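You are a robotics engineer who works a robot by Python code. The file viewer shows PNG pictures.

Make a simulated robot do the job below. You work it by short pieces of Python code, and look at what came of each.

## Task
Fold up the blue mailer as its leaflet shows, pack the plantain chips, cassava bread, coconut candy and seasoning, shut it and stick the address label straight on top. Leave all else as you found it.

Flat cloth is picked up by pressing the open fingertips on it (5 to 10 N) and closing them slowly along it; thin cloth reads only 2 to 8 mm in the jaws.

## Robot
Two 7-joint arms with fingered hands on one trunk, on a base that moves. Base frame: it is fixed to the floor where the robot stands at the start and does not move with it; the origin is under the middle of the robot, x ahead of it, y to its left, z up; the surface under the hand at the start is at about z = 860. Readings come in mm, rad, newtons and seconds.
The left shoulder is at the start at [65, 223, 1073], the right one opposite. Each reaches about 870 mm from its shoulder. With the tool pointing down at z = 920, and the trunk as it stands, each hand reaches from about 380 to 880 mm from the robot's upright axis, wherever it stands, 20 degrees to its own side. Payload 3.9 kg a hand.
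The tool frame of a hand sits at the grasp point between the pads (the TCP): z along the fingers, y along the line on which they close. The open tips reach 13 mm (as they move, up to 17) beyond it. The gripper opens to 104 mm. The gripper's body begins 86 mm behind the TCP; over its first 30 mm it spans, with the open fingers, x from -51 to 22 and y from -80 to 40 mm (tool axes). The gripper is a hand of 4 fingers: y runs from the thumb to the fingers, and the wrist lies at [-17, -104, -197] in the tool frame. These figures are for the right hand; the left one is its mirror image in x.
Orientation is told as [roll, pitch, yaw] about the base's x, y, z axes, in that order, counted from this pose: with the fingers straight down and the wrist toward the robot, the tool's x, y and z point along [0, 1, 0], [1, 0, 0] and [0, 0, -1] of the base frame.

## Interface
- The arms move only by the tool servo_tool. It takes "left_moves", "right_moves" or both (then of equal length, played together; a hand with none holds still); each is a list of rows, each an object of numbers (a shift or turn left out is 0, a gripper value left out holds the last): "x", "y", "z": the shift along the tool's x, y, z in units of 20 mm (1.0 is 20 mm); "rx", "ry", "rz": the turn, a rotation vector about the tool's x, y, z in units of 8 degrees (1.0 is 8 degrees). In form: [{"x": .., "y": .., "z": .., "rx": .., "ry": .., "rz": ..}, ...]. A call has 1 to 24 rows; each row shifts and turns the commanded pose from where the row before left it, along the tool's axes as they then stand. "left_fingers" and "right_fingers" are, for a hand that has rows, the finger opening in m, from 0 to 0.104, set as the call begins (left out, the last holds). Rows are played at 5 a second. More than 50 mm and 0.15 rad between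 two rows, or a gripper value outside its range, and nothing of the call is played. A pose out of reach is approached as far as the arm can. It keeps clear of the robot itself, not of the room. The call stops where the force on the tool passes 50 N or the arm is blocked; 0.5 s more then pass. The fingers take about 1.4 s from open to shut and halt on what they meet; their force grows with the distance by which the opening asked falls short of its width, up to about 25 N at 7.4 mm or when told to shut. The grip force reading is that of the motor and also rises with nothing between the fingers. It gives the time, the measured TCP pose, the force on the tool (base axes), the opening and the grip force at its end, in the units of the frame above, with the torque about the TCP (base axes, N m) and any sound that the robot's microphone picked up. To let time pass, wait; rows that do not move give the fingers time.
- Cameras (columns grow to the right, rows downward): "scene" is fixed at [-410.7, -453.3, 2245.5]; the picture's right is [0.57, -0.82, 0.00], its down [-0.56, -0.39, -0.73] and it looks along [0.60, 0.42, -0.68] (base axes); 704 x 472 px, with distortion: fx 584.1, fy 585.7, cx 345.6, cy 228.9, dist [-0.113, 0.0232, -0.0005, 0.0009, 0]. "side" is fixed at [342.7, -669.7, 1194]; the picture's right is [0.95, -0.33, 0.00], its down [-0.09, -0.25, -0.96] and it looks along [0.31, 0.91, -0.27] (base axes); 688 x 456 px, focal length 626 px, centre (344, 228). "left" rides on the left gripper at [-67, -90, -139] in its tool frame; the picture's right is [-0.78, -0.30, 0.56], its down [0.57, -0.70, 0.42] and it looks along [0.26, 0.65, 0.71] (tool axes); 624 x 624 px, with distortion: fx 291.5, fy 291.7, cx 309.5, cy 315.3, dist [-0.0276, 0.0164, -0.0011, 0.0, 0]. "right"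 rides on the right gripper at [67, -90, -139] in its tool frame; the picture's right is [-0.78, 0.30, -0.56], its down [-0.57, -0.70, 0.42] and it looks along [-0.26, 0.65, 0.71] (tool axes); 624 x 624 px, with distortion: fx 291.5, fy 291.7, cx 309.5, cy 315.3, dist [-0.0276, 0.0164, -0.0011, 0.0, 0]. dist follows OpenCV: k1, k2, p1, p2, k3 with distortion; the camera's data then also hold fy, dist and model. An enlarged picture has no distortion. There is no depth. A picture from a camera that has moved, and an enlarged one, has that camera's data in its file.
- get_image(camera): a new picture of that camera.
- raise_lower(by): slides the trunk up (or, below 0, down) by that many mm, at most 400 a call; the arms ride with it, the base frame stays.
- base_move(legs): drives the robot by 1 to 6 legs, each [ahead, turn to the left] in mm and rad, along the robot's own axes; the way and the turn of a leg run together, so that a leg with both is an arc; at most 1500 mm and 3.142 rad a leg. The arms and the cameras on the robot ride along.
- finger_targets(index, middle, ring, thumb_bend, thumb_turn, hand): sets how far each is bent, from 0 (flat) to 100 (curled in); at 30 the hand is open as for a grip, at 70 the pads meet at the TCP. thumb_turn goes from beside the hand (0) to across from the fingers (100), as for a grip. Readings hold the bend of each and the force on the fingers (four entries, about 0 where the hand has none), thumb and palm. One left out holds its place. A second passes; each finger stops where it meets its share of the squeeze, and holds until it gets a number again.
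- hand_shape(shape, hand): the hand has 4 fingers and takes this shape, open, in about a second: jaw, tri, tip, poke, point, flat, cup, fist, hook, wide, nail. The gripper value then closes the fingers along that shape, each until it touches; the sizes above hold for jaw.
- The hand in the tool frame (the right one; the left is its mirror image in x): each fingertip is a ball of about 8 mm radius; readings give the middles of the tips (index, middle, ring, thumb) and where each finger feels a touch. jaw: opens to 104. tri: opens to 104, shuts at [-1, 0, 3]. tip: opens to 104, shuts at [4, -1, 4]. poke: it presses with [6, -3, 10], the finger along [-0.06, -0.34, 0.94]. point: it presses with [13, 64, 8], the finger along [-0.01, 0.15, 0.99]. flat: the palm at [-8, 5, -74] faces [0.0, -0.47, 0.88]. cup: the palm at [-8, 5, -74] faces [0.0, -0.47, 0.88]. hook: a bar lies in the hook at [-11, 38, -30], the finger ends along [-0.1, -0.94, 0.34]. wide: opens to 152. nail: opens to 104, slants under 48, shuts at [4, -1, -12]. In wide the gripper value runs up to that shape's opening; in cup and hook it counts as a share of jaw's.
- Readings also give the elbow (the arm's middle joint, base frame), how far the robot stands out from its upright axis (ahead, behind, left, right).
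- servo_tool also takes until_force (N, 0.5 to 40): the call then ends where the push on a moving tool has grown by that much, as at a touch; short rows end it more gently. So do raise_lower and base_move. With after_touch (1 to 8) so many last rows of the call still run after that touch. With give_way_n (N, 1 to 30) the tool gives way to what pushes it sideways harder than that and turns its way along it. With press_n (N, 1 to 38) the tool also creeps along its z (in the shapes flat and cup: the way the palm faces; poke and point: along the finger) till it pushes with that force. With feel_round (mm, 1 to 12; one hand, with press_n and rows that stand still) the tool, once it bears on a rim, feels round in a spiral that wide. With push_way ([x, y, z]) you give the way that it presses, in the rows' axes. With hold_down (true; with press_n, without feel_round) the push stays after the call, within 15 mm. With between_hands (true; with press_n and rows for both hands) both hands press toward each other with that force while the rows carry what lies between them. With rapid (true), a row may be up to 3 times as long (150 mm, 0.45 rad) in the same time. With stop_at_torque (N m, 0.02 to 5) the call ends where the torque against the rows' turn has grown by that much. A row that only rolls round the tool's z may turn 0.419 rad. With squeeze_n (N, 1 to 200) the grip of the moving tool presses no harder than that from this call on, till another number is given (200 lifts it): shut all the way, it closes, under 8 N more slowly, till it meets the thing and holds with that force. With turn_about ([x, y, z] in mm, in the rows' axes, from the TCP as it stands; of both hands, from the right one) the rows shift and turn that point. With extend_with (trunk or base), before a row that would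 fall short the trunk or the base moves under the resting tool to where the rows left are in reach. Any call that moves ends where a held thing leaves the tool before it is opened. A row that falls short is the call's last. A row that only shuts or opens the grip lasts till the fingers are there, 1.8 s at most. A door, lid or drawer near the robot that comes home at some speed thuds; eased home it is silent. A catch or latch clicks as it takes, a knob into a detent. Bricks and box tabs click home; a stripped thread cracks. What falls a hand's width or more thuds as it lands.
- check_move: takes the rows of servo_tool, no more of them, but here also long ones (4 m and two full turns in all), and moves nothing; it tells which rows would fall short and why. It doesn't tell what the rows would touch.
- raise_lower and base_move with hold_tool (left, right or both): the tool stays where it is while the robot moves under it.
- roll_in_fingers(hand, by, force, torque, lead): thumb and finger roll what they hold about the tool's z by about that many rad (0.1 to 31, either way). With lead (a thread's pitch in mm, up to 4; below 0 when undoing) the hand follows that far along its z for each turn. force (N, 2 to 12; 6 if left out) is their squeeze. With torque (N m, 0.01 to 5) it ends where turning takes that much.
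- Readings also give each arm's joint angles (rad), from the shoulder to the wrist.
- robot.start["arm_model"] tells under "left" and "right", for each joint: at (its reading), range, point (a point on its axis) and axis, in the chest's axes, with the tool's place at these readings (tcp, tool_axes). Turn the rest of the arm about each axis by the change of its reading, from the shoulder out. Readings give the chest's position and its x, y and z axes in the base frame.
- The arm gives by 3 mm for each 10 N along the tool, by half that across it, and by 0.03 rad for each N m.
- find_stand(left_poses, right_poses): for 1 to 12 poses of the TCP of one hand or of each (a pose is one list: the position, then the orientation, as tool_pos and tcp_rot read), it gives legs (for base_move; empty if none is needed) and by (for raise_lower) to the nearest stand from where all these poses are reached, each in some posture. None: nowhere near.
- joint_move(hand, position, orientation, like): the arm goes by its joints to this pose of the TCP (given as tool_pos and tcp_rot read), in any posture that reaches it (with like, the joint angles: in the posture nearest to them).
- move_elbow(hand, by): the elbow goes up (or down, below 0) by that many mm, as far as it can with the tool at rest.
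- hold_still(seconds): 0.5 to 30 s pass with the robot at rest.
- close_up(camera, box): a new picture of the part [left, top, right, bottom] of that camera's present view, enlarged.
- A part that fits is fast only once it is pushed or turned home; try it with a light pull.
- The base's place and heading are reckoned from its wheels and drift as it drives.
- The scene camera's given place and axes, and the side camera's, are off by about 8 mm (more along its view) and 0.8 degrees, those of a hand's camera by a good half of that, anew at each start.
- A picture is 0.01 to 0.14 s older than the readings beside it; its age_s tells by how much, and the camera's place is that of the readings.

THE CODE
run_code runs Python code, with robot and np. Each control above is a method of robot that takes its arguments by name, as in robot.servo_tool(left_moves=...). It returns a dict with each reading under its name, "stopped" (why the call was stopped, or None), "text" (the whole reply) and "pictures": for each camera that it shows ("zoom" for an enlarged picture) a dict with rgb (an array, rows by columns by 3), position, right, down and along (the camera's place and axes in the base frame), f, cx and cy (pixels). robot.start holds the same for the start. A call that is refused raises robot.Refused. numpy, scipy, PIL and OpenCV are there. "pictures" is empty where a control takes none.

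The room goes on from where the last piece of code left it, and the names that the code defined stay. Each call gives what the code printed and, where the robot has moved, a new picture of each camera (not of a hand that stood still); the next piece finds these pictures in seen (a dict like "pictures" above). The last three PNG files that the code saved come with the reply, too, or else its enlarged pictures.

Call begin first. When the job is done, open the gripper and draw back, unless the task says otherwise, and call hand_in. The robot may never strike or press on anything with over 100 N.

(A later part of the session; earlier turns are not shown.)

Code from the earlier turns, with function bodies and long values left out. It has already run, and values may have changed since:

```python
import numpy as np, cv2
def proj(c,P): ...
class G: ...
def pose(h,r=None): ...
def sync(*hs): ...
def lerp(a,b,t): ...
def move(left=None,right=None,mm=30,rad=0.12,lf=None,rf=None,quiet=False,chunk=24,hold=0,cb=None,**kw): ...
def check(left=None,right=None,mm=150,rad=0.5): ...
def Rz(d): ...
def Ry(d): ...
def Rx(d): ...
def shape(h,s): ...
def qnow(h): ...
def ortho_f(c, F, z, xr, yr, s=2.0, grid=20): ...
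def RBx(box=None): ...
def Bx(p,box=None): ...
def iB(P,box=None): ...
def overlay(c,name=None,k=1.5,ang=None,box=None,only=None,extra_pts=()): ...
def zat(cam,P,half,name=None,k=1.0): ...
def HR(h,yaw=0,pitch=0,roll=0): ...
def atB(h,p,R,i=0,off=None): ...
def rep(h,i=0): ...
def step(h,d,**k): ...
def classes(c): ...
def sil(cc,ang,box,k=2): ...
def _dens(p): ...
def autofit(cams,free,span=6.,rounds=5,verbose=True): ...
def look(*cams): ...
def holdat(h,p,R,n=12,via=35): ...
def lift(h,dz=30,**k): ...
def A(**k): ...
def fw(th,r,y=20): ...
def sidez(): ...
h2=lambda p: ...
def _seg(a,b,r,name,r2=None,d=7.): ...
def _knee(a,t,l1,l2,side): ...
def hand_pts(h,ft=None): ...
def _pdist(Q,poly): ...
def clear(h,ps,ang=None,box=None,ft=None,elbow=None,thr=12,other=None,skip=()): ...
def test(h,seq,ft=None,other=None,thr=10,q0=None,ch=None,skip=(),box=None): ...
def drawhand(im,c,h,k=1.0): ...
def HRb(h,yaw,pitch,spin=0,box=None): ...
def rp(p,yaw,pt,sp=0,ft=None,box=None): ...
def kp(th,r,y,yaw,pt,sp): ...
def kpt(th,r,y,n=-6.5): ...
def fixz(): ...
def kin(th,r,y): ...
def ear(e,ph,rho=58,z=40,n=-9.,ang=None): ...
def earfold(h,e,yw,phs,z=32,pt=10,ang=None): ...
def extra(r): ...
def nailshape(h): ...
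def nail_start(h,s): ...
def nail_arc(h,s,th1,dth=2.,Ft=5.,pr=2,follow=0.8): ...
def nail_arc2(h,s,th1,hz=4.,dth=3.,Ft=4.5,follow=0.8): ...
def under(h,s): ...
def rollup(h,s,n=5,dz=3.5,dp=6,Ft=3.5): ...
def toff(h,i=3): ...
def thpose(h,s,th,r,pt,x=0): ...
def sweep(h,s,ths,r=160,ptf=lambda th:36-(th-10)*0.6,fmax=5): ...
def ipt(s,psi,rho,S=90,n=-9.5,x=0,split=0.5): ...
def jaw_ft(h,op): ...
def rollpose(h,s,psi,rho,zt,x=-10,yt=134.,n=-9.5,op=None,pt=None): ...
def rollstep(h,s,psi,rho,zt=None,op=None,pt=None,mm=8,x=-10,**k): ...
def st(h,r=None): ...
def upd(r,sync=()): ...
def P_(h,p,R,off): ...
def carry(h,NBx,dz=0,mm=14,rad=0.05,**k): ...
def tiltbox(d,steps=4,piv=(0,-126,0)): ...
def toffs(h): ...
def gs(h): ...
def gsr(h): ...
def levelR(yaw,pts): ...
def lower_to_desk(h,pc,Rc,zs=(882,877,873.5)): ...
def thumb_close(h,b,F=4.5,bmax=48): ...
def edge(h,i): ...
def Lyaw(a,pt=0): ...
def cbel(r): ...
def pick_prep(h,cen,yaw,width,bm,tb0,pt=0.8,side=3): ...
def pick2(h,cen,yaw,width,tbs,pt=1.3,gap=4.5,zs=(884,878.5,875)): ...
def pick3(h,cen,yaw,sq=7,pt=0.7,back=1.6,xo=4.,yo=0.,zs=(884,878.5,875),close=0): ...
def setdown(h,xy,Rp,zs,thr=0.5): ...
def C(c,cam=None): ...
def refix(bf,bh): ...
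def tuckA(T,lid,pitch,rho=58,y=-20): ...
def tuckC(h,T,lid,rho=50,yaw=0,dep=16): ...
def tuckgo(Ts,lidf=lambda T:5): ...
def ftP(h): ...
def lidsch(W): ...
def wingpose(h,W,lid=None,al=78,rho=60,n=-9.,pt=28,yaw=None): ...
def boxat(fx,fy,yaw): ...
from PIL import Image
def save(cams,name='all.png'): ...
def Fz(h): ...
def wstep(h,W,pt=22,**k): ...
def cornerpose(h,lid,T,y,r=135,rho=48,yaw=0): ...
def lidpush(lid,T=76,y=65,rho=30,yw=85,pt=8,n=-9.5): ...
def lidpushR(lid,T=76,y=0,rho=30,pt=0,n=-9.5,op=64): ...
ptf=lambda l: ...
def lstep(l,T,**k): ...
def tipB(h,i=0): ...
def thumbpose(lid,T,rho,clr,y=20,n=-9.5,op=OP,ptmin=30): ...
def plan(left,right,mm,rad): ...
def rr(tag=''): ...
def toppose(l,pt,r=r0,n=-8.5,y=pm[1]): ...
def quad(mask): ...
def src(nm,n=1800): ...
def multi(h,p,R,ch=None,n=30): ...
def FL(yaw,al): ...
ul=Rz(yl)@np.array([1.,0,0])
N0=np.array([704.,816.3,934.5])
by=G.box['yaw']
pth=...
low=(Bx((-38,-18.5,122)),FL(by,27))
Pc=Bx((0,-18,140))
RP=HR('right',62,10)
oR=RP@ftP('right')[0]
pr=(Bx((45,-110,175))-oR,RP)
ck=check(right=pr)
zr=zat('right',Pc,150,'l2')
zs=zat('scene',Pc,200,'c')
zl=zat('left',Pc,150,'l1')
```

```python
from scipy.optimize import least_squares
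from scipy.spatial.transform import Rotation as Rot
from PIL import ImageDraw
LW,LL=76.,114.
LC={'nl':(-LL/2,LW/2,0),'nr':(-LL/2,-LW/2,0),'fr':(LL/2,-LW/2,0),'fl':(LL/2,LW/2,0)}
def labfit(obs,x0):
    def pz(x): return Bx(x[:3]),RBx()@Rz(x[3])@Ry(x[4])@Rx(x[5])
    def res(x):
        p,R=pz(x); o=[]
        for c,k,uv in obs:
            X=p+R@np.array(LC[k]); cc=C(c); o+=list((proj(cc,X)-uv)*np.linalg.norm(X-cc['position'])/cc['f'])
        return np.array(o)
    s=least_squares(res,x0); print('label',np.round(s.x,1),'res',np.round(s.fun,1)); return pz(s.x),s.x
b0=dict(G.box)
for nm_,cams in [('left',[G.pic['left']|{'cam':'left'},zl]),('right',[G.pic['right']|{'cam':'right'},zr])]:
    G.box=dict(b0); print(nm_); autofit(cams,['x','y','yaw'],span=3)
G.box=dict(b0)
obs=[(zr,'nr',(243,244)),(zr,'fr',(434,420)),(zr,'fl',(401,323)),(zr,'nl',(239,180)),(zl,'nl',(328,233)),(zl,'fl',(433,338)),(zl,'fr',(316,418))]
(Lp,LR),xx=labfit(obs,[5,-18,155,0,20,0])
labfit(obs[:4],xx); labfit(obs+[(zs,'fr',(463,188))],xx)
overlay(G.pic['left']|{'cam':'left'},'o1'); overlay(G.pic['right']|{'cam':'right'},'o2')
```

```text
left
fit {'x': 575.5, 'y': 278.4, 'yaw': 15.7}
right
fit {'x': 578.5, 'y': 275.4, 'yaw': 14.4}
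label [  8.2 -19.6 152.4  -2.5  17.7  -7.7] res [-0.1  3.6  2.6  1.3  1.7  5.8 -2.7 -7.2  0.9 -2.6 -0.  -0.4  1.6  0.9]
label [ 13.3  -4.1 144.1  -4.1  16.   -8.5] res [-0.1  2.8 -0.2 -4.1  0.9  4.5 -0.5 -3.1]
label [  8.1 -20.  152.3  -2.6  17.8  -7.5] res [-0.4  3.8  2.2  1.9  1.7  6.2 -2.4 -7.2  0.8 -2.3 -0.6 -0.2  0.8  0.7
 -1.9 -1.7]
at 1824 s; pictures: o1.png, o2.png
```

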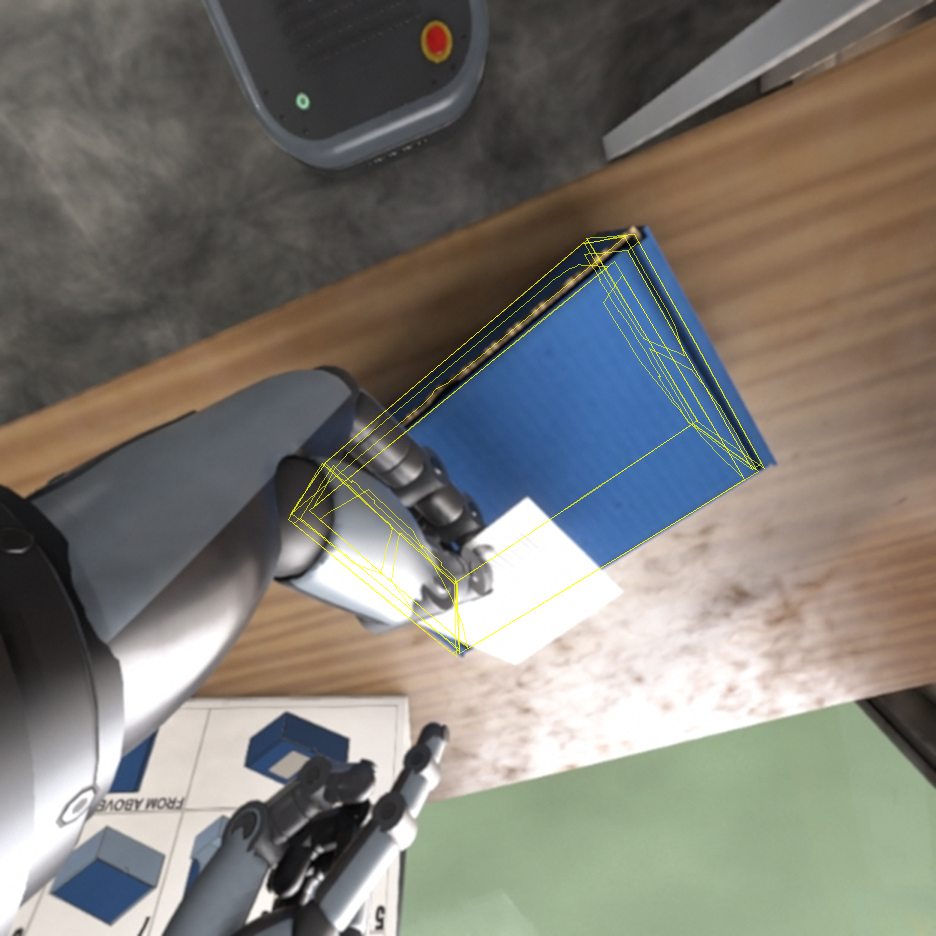

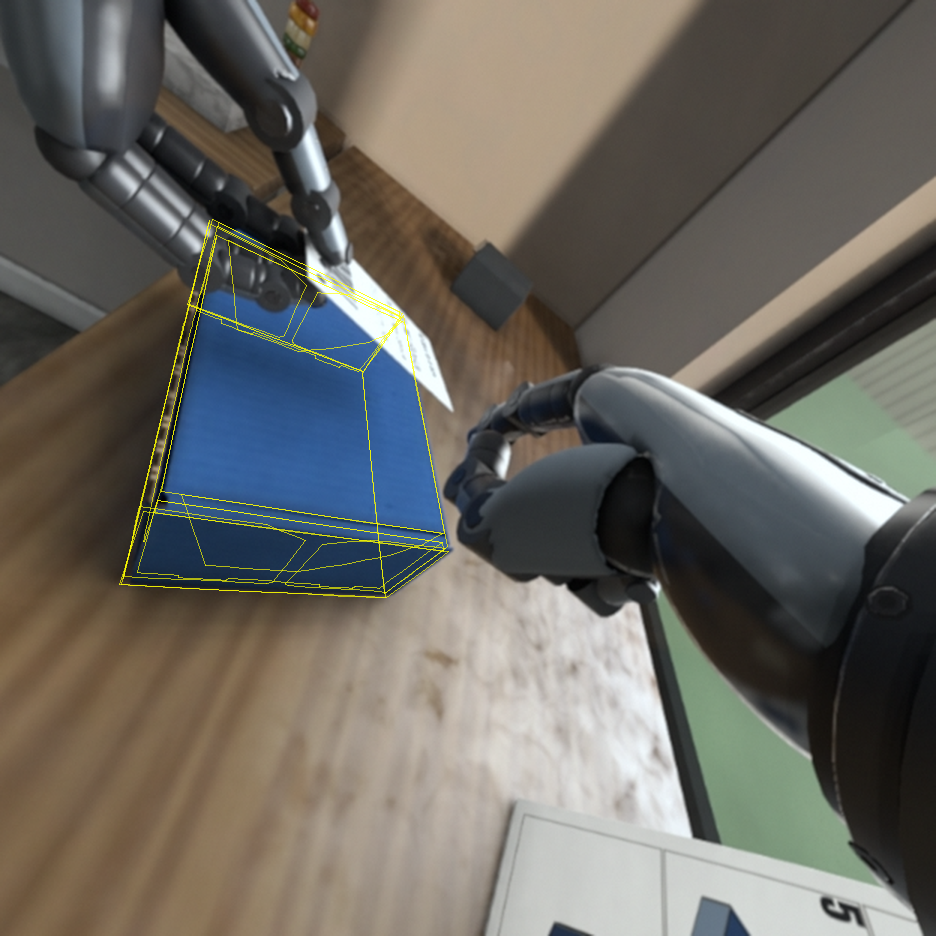

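```python
def regcam(c,cams,span=3):
    "camera re-expressed so that its own box fit coincides with G.box"
    b0=dict(G.box); autofit(cams,['x','y','yaw'],span=span); b1=dict(G.box); G.box=b0
    R=Rz(b0['yaw']-b1['yaw']); t=np.array([b0['x'],b0['y'],0])-R@np.array([b1['x'],b1['y'],0])
    o=dict(C(c)); o['position']=R@np.array(o['position'])+t
    for k in ('right','down','along'): o[k]=R@np.array(o[k])
    return o
def labfit2(obs,x0,lines=()):
    def pz(x): return Bx(x[:3]),RBx()@Rz(x[3])@Ry(x[4])@Rx(x[5])
    def res(x):
        p,R=pz(x); o=[]
        for cc,k,uv in obs:
            X=p+R@np.array(LC[k]); o+=list((proj(cc,X)-uv)*np.linalg.norm(X-cc['position'])/cc['f'])
        for cc,k1,k2,uv in lines:
            X1=p+R@np.array(LC[k1]); X2=p+R@np.array(LC[k2]); a_,b_=proj(cc,X1),proj(cc,X2); d=(b_-a_)/np.linalg.norm(b_-a_); w=np.array(uv)-a_
            o.append((d[0]*w[1]-d[1]*w[0])*np.linalg.norm(X1-cc['position'])/cc['f'])
        return np.array(o)
    s=least_squares(res,x0); print('label',np.round(s.x,1),'res',np.round(s.fun,1)); return pz(s.x),s.x
cl=regcam(zl,[G.pic['left']|{'cam':'left'},zl]); cr=regcam(zr,[G.pic['right']|{'cam':'right'},zr]); cs_=C(zs)
obs=[(cr,'nr',(243,244)),(cr,'fr',(434,420)),(cr,'fl',(401,323)),(cl,'nl',(328,233)),(cl,'fl',(433,338)),(cl,'fr',(316,418)),(cs_,'fr',(463,188))]
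lines=[(cl,'nr','fr',(208,372)),(cs_,'nr','fr',(399,263)),(cs_,'fl','fr',(357,169))]
(Lp,LR),xx=labfit2(obs,xx,lines)
labfit2(obs[3:6],xx,lines[:1]+[(cl,'nl','nr',(262,283))])
def labover(cc,p,R,name):
    im=Image.fromarray(np.asarray(cc['rgb']).astype('uint8')); d=ImageDraw.Draw(im)
    uv=[tuple(proj(cc,p+R@np.array(LC[k]))) for k in ('nl','nr','fr','fl','nl')]; d.line(uv,fill=(255,0,0),width=1)
    uv=[tuple(proj(cc,Bx((x,y,85)))) for x,y in [(-57,19.5),(-57,-56.5),(57,-56.5),(57,19.5),(-57,19.5)]]; d.line(uv,fill=(0,255,0),width=1)
    if name: im.save(name)
    return np.array(im)
Image.fromarray(np.hstack([labover(cl,Lp,LR,None),labover(cr,Lp,LR,None)])).save('o1.png'); labover(cs_,Lp,LR,'o2.png')
print(iB(pose('left')[0]))
```

```text
fit {'x': 575.5, 'y': 278.4, 'yaw': 15.7}
fit {'x': 578.5, 'y': 275.4, 'yaw': 14.4}
label [  1.3 -25.3 159.1  -1.2  19.9  -5.1] res [-0.1 -2.3  1.4  0.2  2.4  1.1 -0.8 -0.2  1.5 -1.   0.8 -0.3 -0.1  1.4
 -0.1 -2.2 -1.1]
label [  2.7 -26.2 157.6  -2.   19.8  -5.6] res [-0.1  0.   0.2 -0.2 -0.2  0.2  0.2  0.2]
[-41.64931384 -19.60471006 174.6       ]
at 1824 s; pictures: o1.png, o2.png
```

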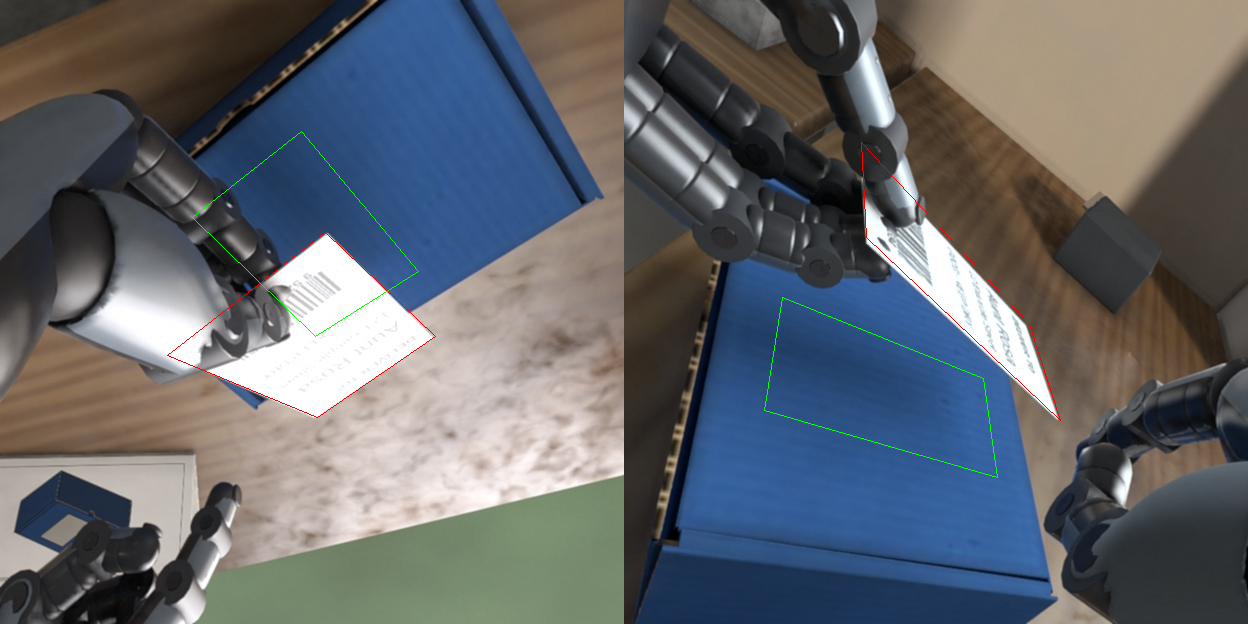

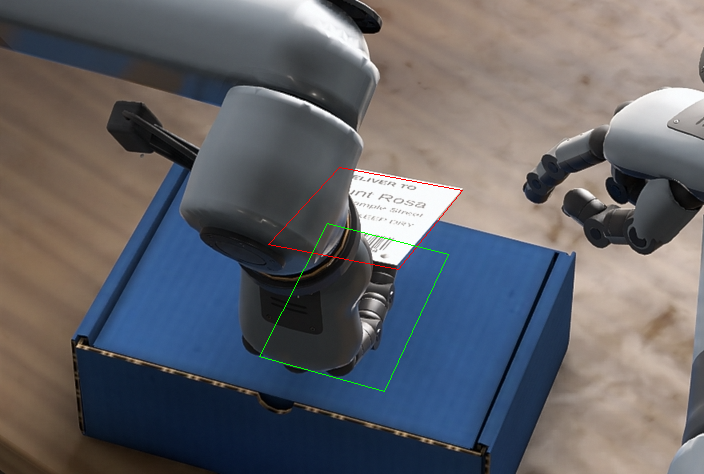

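```python
x_=np.array([2,-25.7,158.3,-1.6,19.85,-5.3]); Lp=Bx(x_[:3]); LR=RBx()@Rz(x_[3])@Ry(x_[4])@Rx(x_[5])
hp,hR=G.cmd['left']; G.labrel=(LR.T@(hp-Lp),LR.T@hR)
def labpose(al,dz=0,dx=0,dy=0,yaw=0,roll=0):
    R=RBx()@Rz(yaw)@Ry(al)@Rx(roll); p=Bx((57+dx,-18.5+dy,84.7+dz))-R@np.array([LL/2,0,0]); return p,R
def handfor(p,R): return (p+R@G.labrel[0],R@G.labrel[1])
t6=labpose(22,6); t0=labpose(22,0)
test('left',[(handfor(*t6),A(),'t6'),(handfor(*t0),A(),'t0')],ft=jaw_ft('left',0),thr=15,other=(*G.cmd['right'],ftP('right')))
test('left',[(handfor(*t0),A(),'t0 open')],ft=jaw_ft('left',10),thr=15)
ck=check(left=[handfor(*labpose(22,25)),handfor(*t6),handfor(*t0)]); print(ck[:200]); assert ck.startswith('every')
move(left=handfor(*labpose(22,25)),mm=10,rad=0.04,quiet=True); move(left=handfor(*t6),mm=5,hold=2)
look('left','right'); Pc=Bx((0,-18,100))
zr=zat('right',Pc,130); zs=zat('scene',Pc,170); zl=zat('left',Pc,150); zd=zat('side',Pc,130)
cl=regcam(zl,[G.pic['left']|{'cam':'left'},zl]); cr=regcam(zr,[G.pic['right']|{'cam':'right'},zr]); cs_=C(zs)
Image.fromarray(np.hstack([labover(cl,*t6,None),labover(cr,*t6,None)])).save('o1.png'); labover(cs_,*t6,'o2.png'); labover(C(zd),*t6,'o3.png'); print(np.round(qnow('left'),2))
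```

```text
t6 m0.68(j6) 
t0 m0.69(j6) F/ringM:11 F/ringP:11 lid/ringD:13 lid/ringM:13 F/midP:14 T/ringM:14
t0 open m0.69(j6) F/ringM:11 F/ringP:11 F/midP:13 T/ringM:13 lid/ringD:13 lid/ringM:13 lid/midM:14
every row is in reach
left fingertips at the last pose, as now bent (base frame): [[541.0, 257.0, 980.0], [545.0, 240.0, 978.0], [547.0, 220.0, 980.0], [547.0, 251.0, 991.0]]
L p=[541.8, 248.3, 991.0] err=[0.8, -0.9, 0.1] rerr=0.2 F=[-0.3, -0.3, -0.2] w=0.1 ff=[7.0, 3.5, 1.1, 0.0, 11.4, 0.1] elb=[391.0, 524.0, 1187.0]
fit {'x': 575.1, 'y': 275.8, 'yaw': 15.4}
fit {'x': 577.0, 'y': 275.3, 'yaw': 15.0}
[ 1.28  0.52 -1.17  1.61 -2.22  1.72  1.58]
at 1827 s; pictures: scene, left, side, o1.png, o2.png, o3.png
```

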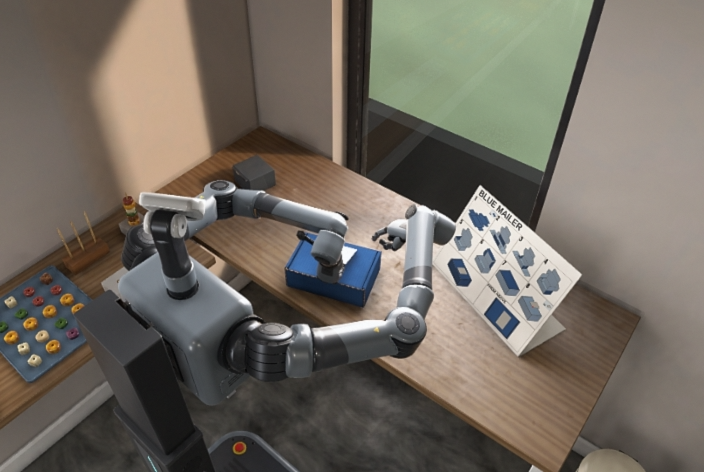

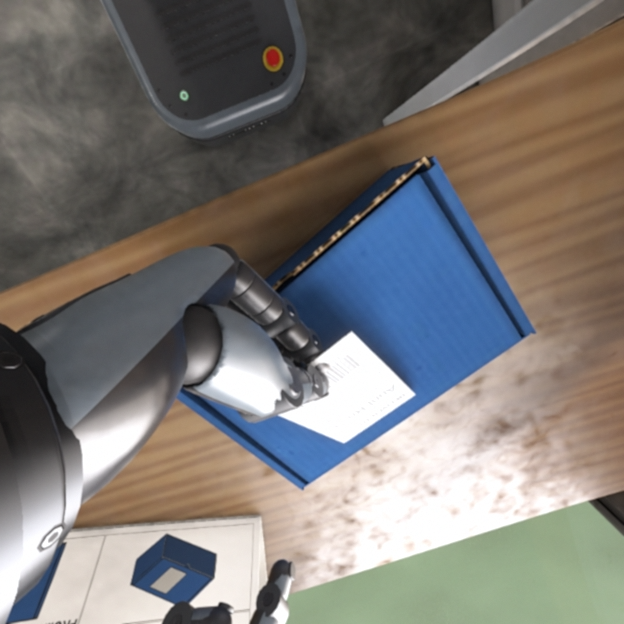

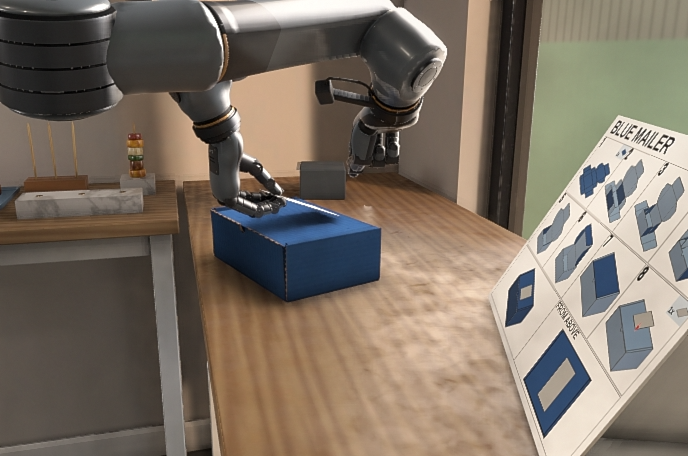

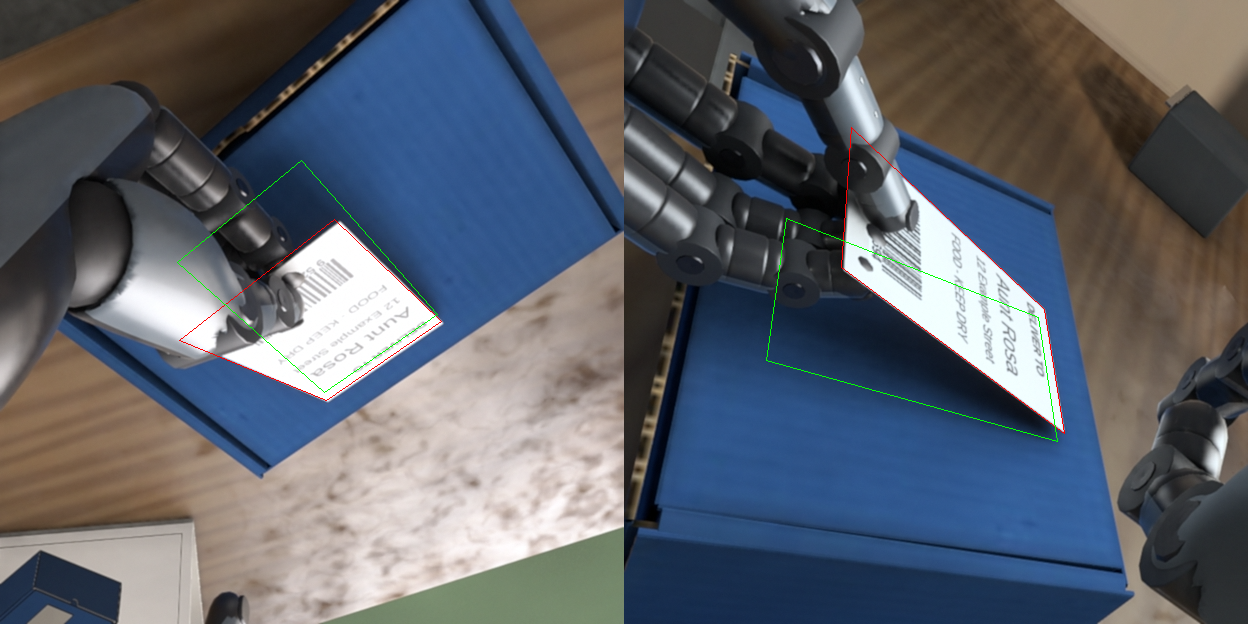

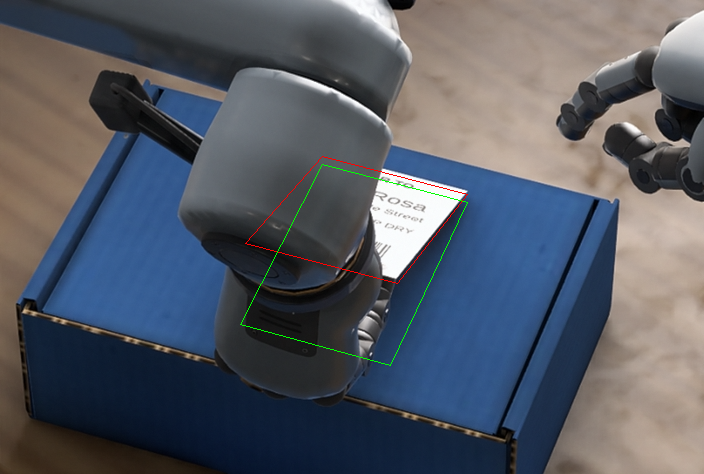

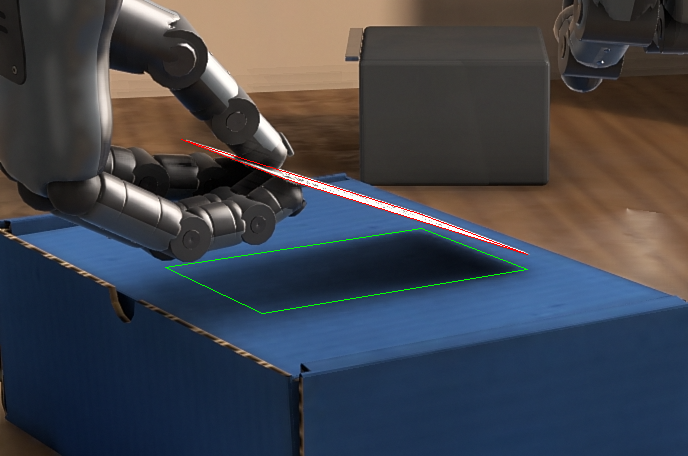

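```python
tL=labpose(21,-0.7,dx=-1.3)
move(left=handfor(*labpose(21,3,dx=-1.3)),mm=2,rad=0.02,quiet=True); move(left=handfor(*tL),mm=1.5,hold=2)
pth=[(Bx((51,-15.5,135))-oR,RP),(Bx((51,-15.5,104))-oR,RP)]
test('right',[(p,A(),'p') for p in pth],ft=ftP('right'),thr=30,other=(*G.cmd['left'],jaw_ft('left',0)),skip=('lid','K'))
ck=check(right=pth); print(ck[:100]); assert ck.startswith('every')
move(right=pth[0],mm=15,quiet=True); move(right=pth[1],mm=6,quiet=True,hold=1); print(tipB('right'))
zd=zat('side',Pc,130,'d')
for i in range(14):
    step('right',(0,0,-1),hold=1); f=G.st['right_finger forces']; print(np.round(tipB('right'),1),f,G.st['left_finger forces'])
    if f[0]>1.2: break
look('left'); zl=zat('left',Pc,150); cl=regcam(zl,[G.pic['left']|{'cam':'left'},zl]); labover(cl,*tL,'o1.png'); zd=zat('side',Pc,130,'c')
```

```text
L p=[539.3, 248.6, 982.5] err=[0.2, -0.1, -0.0] rerr=0.5 F=[0.4, 0.3, -0.1] w=0.1 ff=[6.8, 3.4, 1.0, 0.1, 11.4, 0.0] elb=[390.0, 527.0, 1184.0]
p m0.87(j6) 
p m0.86(j6) 
every row is in reach
right fingertips at the last pose, as now bent (base frame): [[626.0, 271.0, 9
[ 48.6363191  -14.67406926 103.10230698]
[ 48.7 -14.6 103.3] [0.0, 0.1, 0.1, 0.1, 0.0, 0.0] [6.9, 3.8, 1.1, 0.0, 11.7, 0.1]
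[ 48.9 -14.8 103.2] [0.0, 0.0, 0.0, 0.0, 0.0, 0.0] [6.9, 3.7, 1.0, 0.0, 11.7, 0.1]
[ 49.3 -14.4 100.1] [0.0, 0.0, 0.0, 0.0, 0.0, 0.0] [6.8, 3.6, 1.1, 0.0, 11.8, 0.0]
[ 49.  -14.4  99.7] [0.1, 0.0, 0.1, 0.1, 0.0, 0.0] [6.8, 3.6, 0.9, 0.0, 11.6, 0.0]
[ 49.8 -15.   98.6] [0.1, 0.0, 0.0, 0.0, 0.1, 0.0] [6.9, 3.7, 0.9, 0.0, 11.7, 0.1]
[ 48.6 -14.7  97.4] [0.2, 0.0, 0.0, 0.0, 0.1, 0.1] [6.8, 3.7, 1.1, 0.0, 11.7, 0.1]
[ 48.7 -14.6  97.4] [0.1, 0.0, 0.0, 0.0, 0.0, 0.1] [6.7, 3.9, 1.1, 0.0, 11.6, 0.0]
[ 48.5 -13.7  95.3] [1.8, 0.2, 0.1, 0.1, 0.1, 0.0] [6.9, 3.8, 1.1, 0.0, 11.5, 0.0]
fit {'x': 575.9, 'y': 277.7, 'yaw': 15.8}
at 1837 s; pictures: scene, right, left, side, d.png, o1.png, c.png
```

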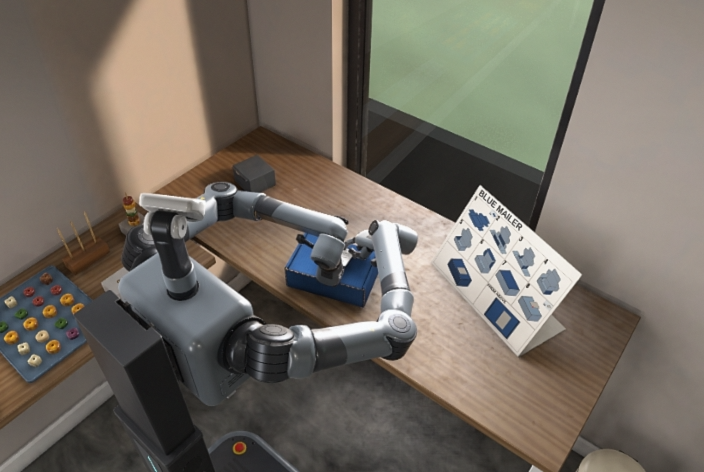

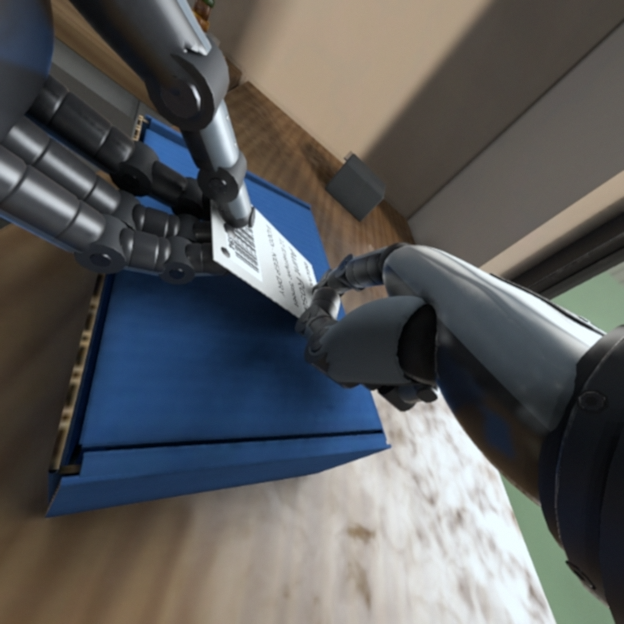

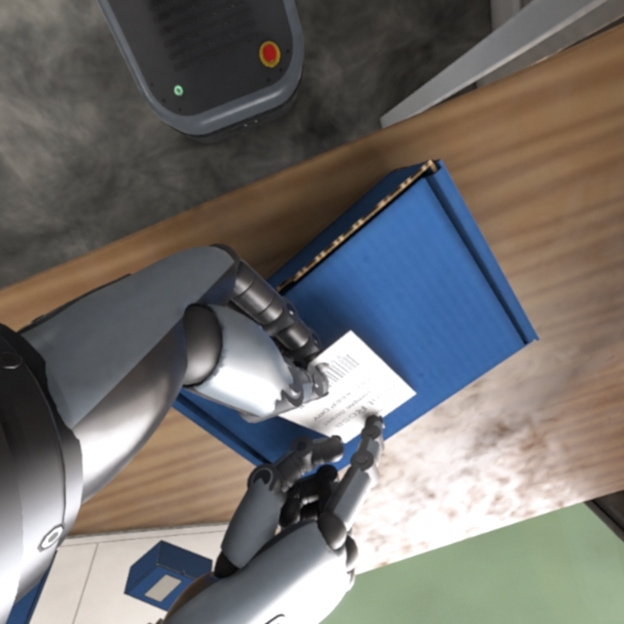

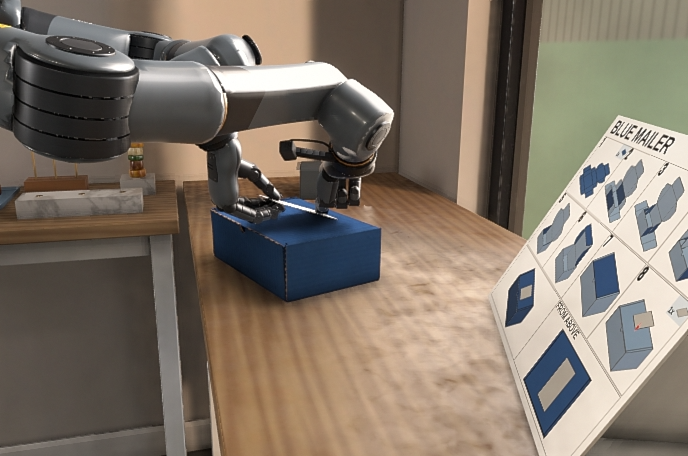

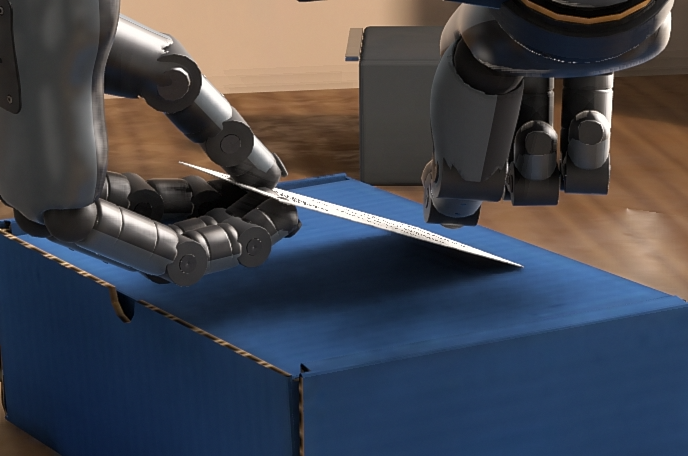

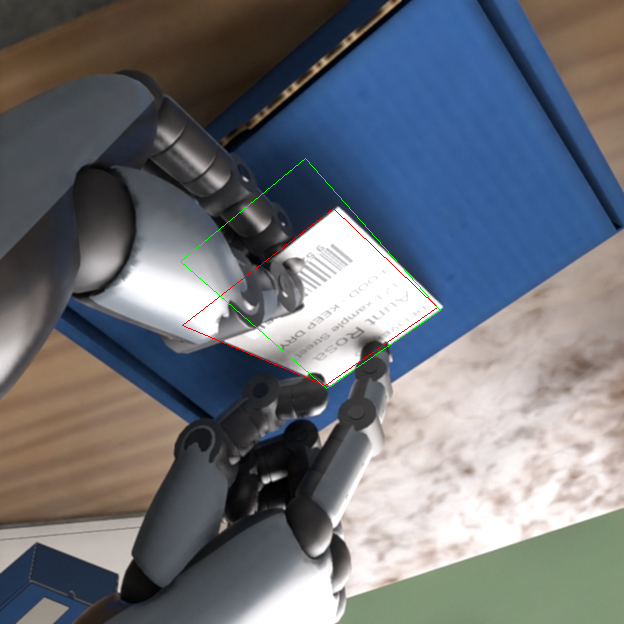

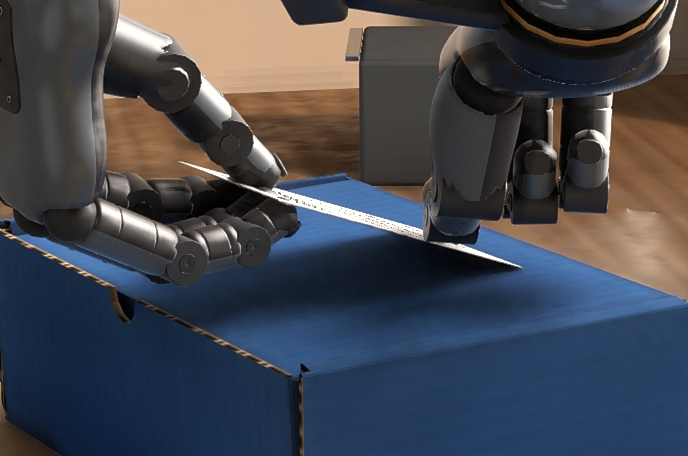

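```python
r=move(right=(G.cmd['right'][0],None),hold=5,press_n=3,hold_down=True,push_way=[float(v) for v in RP.T@np.array([0,0,-1.])]); sync('right'); print(tipB('right'))
r=move(left=(G.cmd['left'][0],None),lf=12,hold=4); print(G.st['left_fingertips'],G.st['right_finger forces'],tipB('right'))
print([np.round(tipB('left',i),1) for i in range(4)])
ftl=np.array(G.st['left_fingertips']); p,R=G.cmd['left']; c0=p+R@ftl[1]
def tilt(da,dx,dz):
    Rn=RBx()@Ry(da)@RBx().T@R; return (c0+RBx()@np.array([dx,0,dz])-Rn@ftl[1],Rn)
ws=[tilt(8,-1,-5),tilt(16,-2,-11),tilt(16,-10,-11),tilt(16,-25,-10),tilt(16,-45,0)]
test('left',[(w,A(),'w') for w in ws],ft=ftl,thr=10,other=(*G.cmd['right'],ftP('right')))
print(check(left=ws)[:200])
zd=zat('side',Pc,130,'c')
```

```text
R p=[625.8, 208.3, 944.7] err=[-2.0, 1.8, -0.3] rerr=0.4 F=[1.2, 0.0, 2.7] w=96.1 ff=[2.5, 0.0, 0.0, 0.0, 0.0, 0.0] elb=[302.0, -92.0, 1157.0]
[ 49.60132873 -13.56435031  95.62399242]
L p=[539.3, 248.9, 982.8] err=[0.2, 0.2, 0.3] rerr=0.4 F=[-0.4, 0.2, -0.7] w=11.5 ff=[0.3, 0.1, 0.0, 0.0, 0.1, 0.0] elb=[390.0, 522.0, 1182.0]
[[-8.1, 13.8, 3.6], [10.8, 14.3, 4.6], [31.6, 13.8, 0.2], [0.9, -14.3, 3.2]] [2.5, 0.1, 0.1, 0.1, 0.1, 0.1] [ 49.50487299 -13.537963    95.22399242]
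[array([-43.8,  -3.1, 109.6]), array([-43.1, -21.8, 107. ]), array([-46.8, -42.8, 107.5]), array([-31.8, -14.4, 134.1])]
w m0.69(j6) F/ringM:8 lid/midM:8 lid/ringD:8 lid/ringM:8 T/ringM:9
w m0.69(j6) lid/midM:5 lid/ringD:5 lid/ringM:5 F/ringM:7 T/ringM:7 T/ringD:8 F/midM:9 T/midM:9
w m0.69(j6) F/ringD:5 F/ringM:5 T/ringD:5 T/ringM:5 lid/midM:5 lid/ringD:5 lid/ringM:5 F/midM:6 T/midM:6
w m0.69(j6) F/midD:4 F/midM:4 F/ringD:5 T/midD:7 lid/midD:7 lid/midTip:7 T/ringD:8 lid/ringD:8 T/midM:9
w m0.69(j6) 
every row is in reach
left fingertips at the last pose, as now bent (base frame): [[491.0, 245.0, 969.0], [496.0, 227.0, 967.0], [498.0, 207.0, 968.0], [512.0, 239.0, 990.0]]
at 1840 s; pictures: scene, right, left, side, c.png
```

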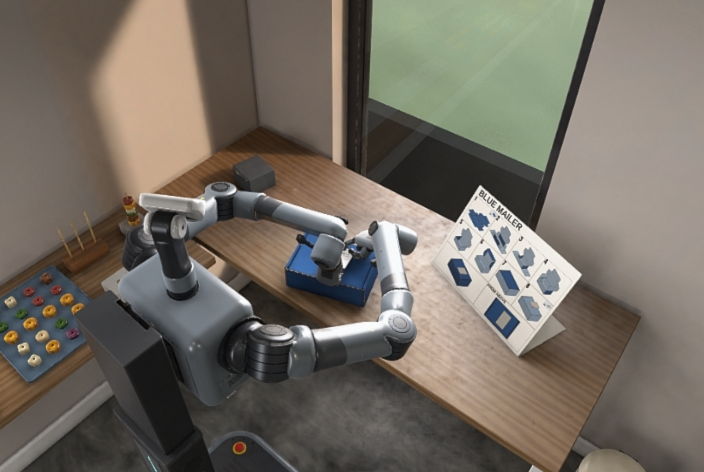

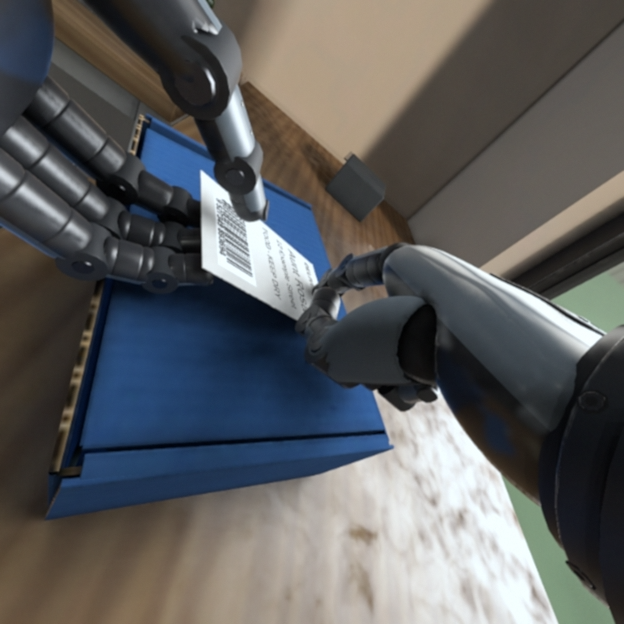

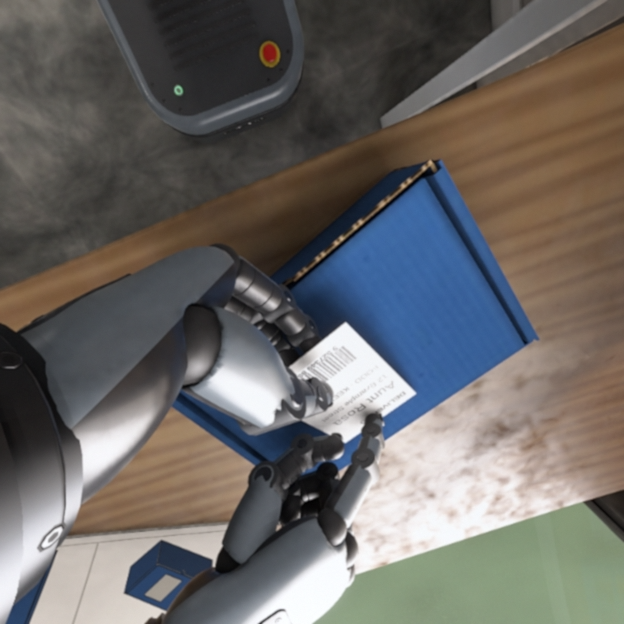

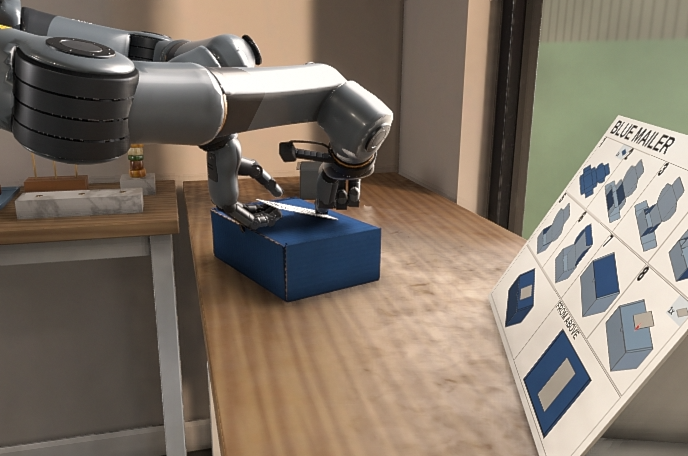

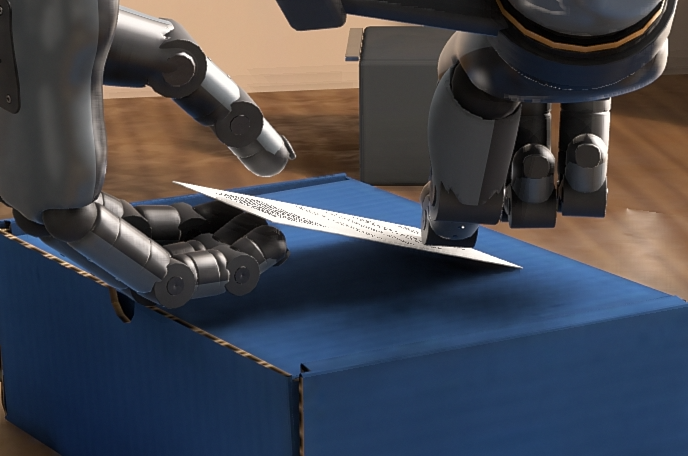

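```python
ws=[tilt(8,-1,-4),tilt(16,-2,-9),tilt(16,-8,-9)]
for w in ws:
    r=move(left=w,mm=3,rad=0.035,quiet=True,hold=1); print(np.round(tipB('left',1),1),G.st['left_finger forces'],G.st['left_wrist_force'],G.st['right_finger forces'][0],r['stopped'])
    if max(G.st['left_finger forces'])>1.5 or r['stopped']: break
zd=zat('side',Pc,130,'c')
look('left'); zl=zat('left',Pc,150); cl=regcam(zl,[G.pic['left']|{'cam':'left'},zl]); labover(cl,*labpose(11),'o1.png')
```

```text
[-45.5 -21.3 102.5] [0.2, 0.0, 0.0, 0.0, 0.1, 0.0] [0.5, -0.8, 0.2] 2.1 None
[-46.1 -22.2  97.6] [0.3, 0.0, 0.0, 0.0, 0.0, 0.0] [0.9, 0.4, 0.2] 2.5 None
[-51.9 -20.7  98.1] [0.1, 0.0, 0.1, 0.0, 0.1, 0.0] [0.4, 0.4, -1.0] 2.2 None
fit {'x': 574.2, 'y': 277.7, 'yaw': 15.4}
at 1844 s; pictures: scene, right, left, side, c.png, o1.png
```

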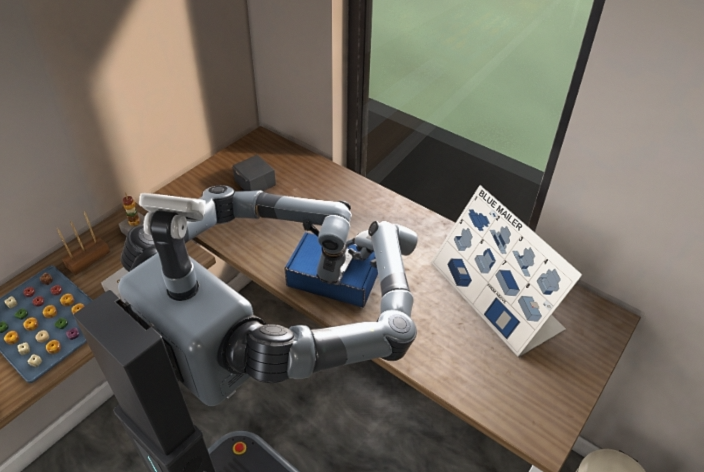

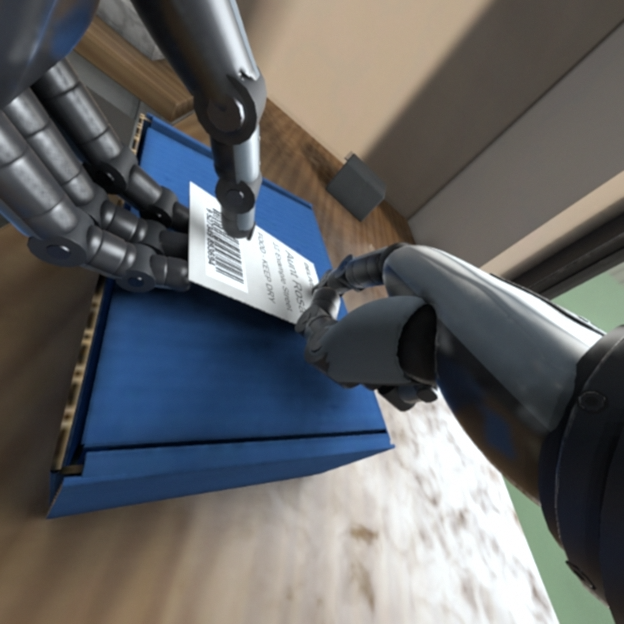

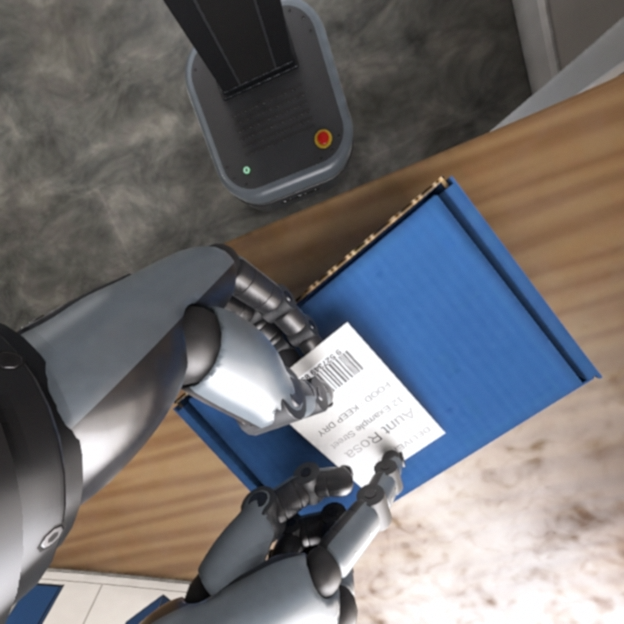

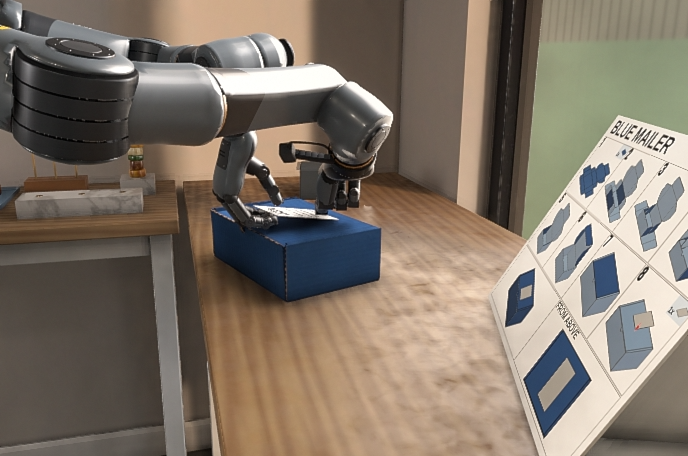

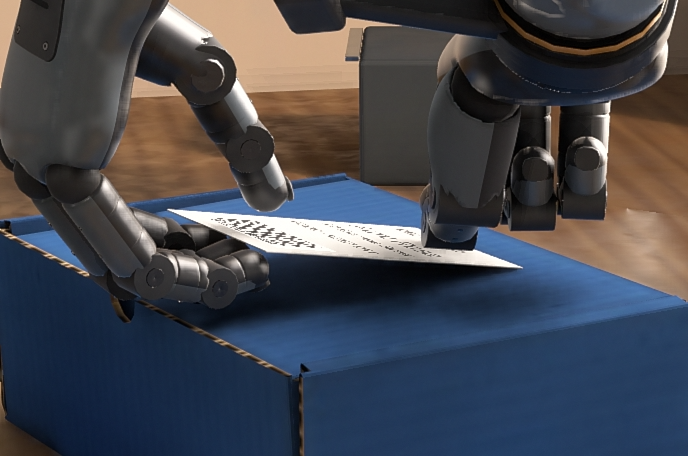

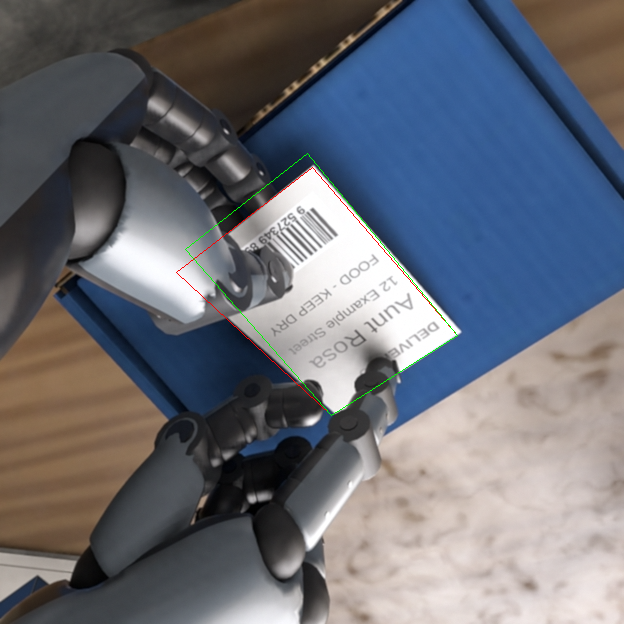

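```python
for w in [tilt(16,-13,-9),tilt(16,-18,-9),tilt(16,-24,-9),tilt(16,-32,-7)]:
    r=move(left=w,mm=1.7,rad=0.035,quiet=True); print(np.round(tipB('left',1),1),G.st['left_finger forces'],G.st['right_finger forces'][0],np.round(tipB('right'),1),r['stopped'])
    if max(G.st['left_finger forces'])>2 or r['stopped']: break
move(left=tilt(16,-45,25),mm=8,quiet=True)
zd=zat('side',Pc,130,'c')
look('left'); zl=zat('left',Pc,150); cl=regcam(zl,[G.pic['left']|{'cam':'left'},zl]); labover(cl,*labpose(0),'o1.png')
ortho_f(cl,(np.array([G.box['x'],G.box['y']]),G.box['yaw']),944.5,(-100,100),(-135,135),3.5,0).save('o2.png')
```

```text
[-56.2 -22.2  97.3] [0.1, 0.0, 0.0, 0.0, 0.0, 0.0] 3.2 [ 48.4 -14.6  94.4] None
[-61.3 -20.8  96.9] [0.3, 0.0, 0.1, 0.0, 0.1, 0.0] 2.4 [ 48.1 -14.8  94. ] None
[-67.5 -21.4  96.9] [0.1, 0.0, 0.0, 0.0, 0.0, 0.0] 2.0 [ 48.2 -13.3  90.8] None
[-75.7 -21.4  99.1] [0.1, 0.0, 0.1, 0.1, 0.0, 0.0] 2.8 [ 48.1 -13.5  90. ] None
fit {'x': 574.9, 'y': 277.5, 'yaw': 15.7}
at 1850 s; pictures: scene, left, side, c.png, o1.png, o2.png
```

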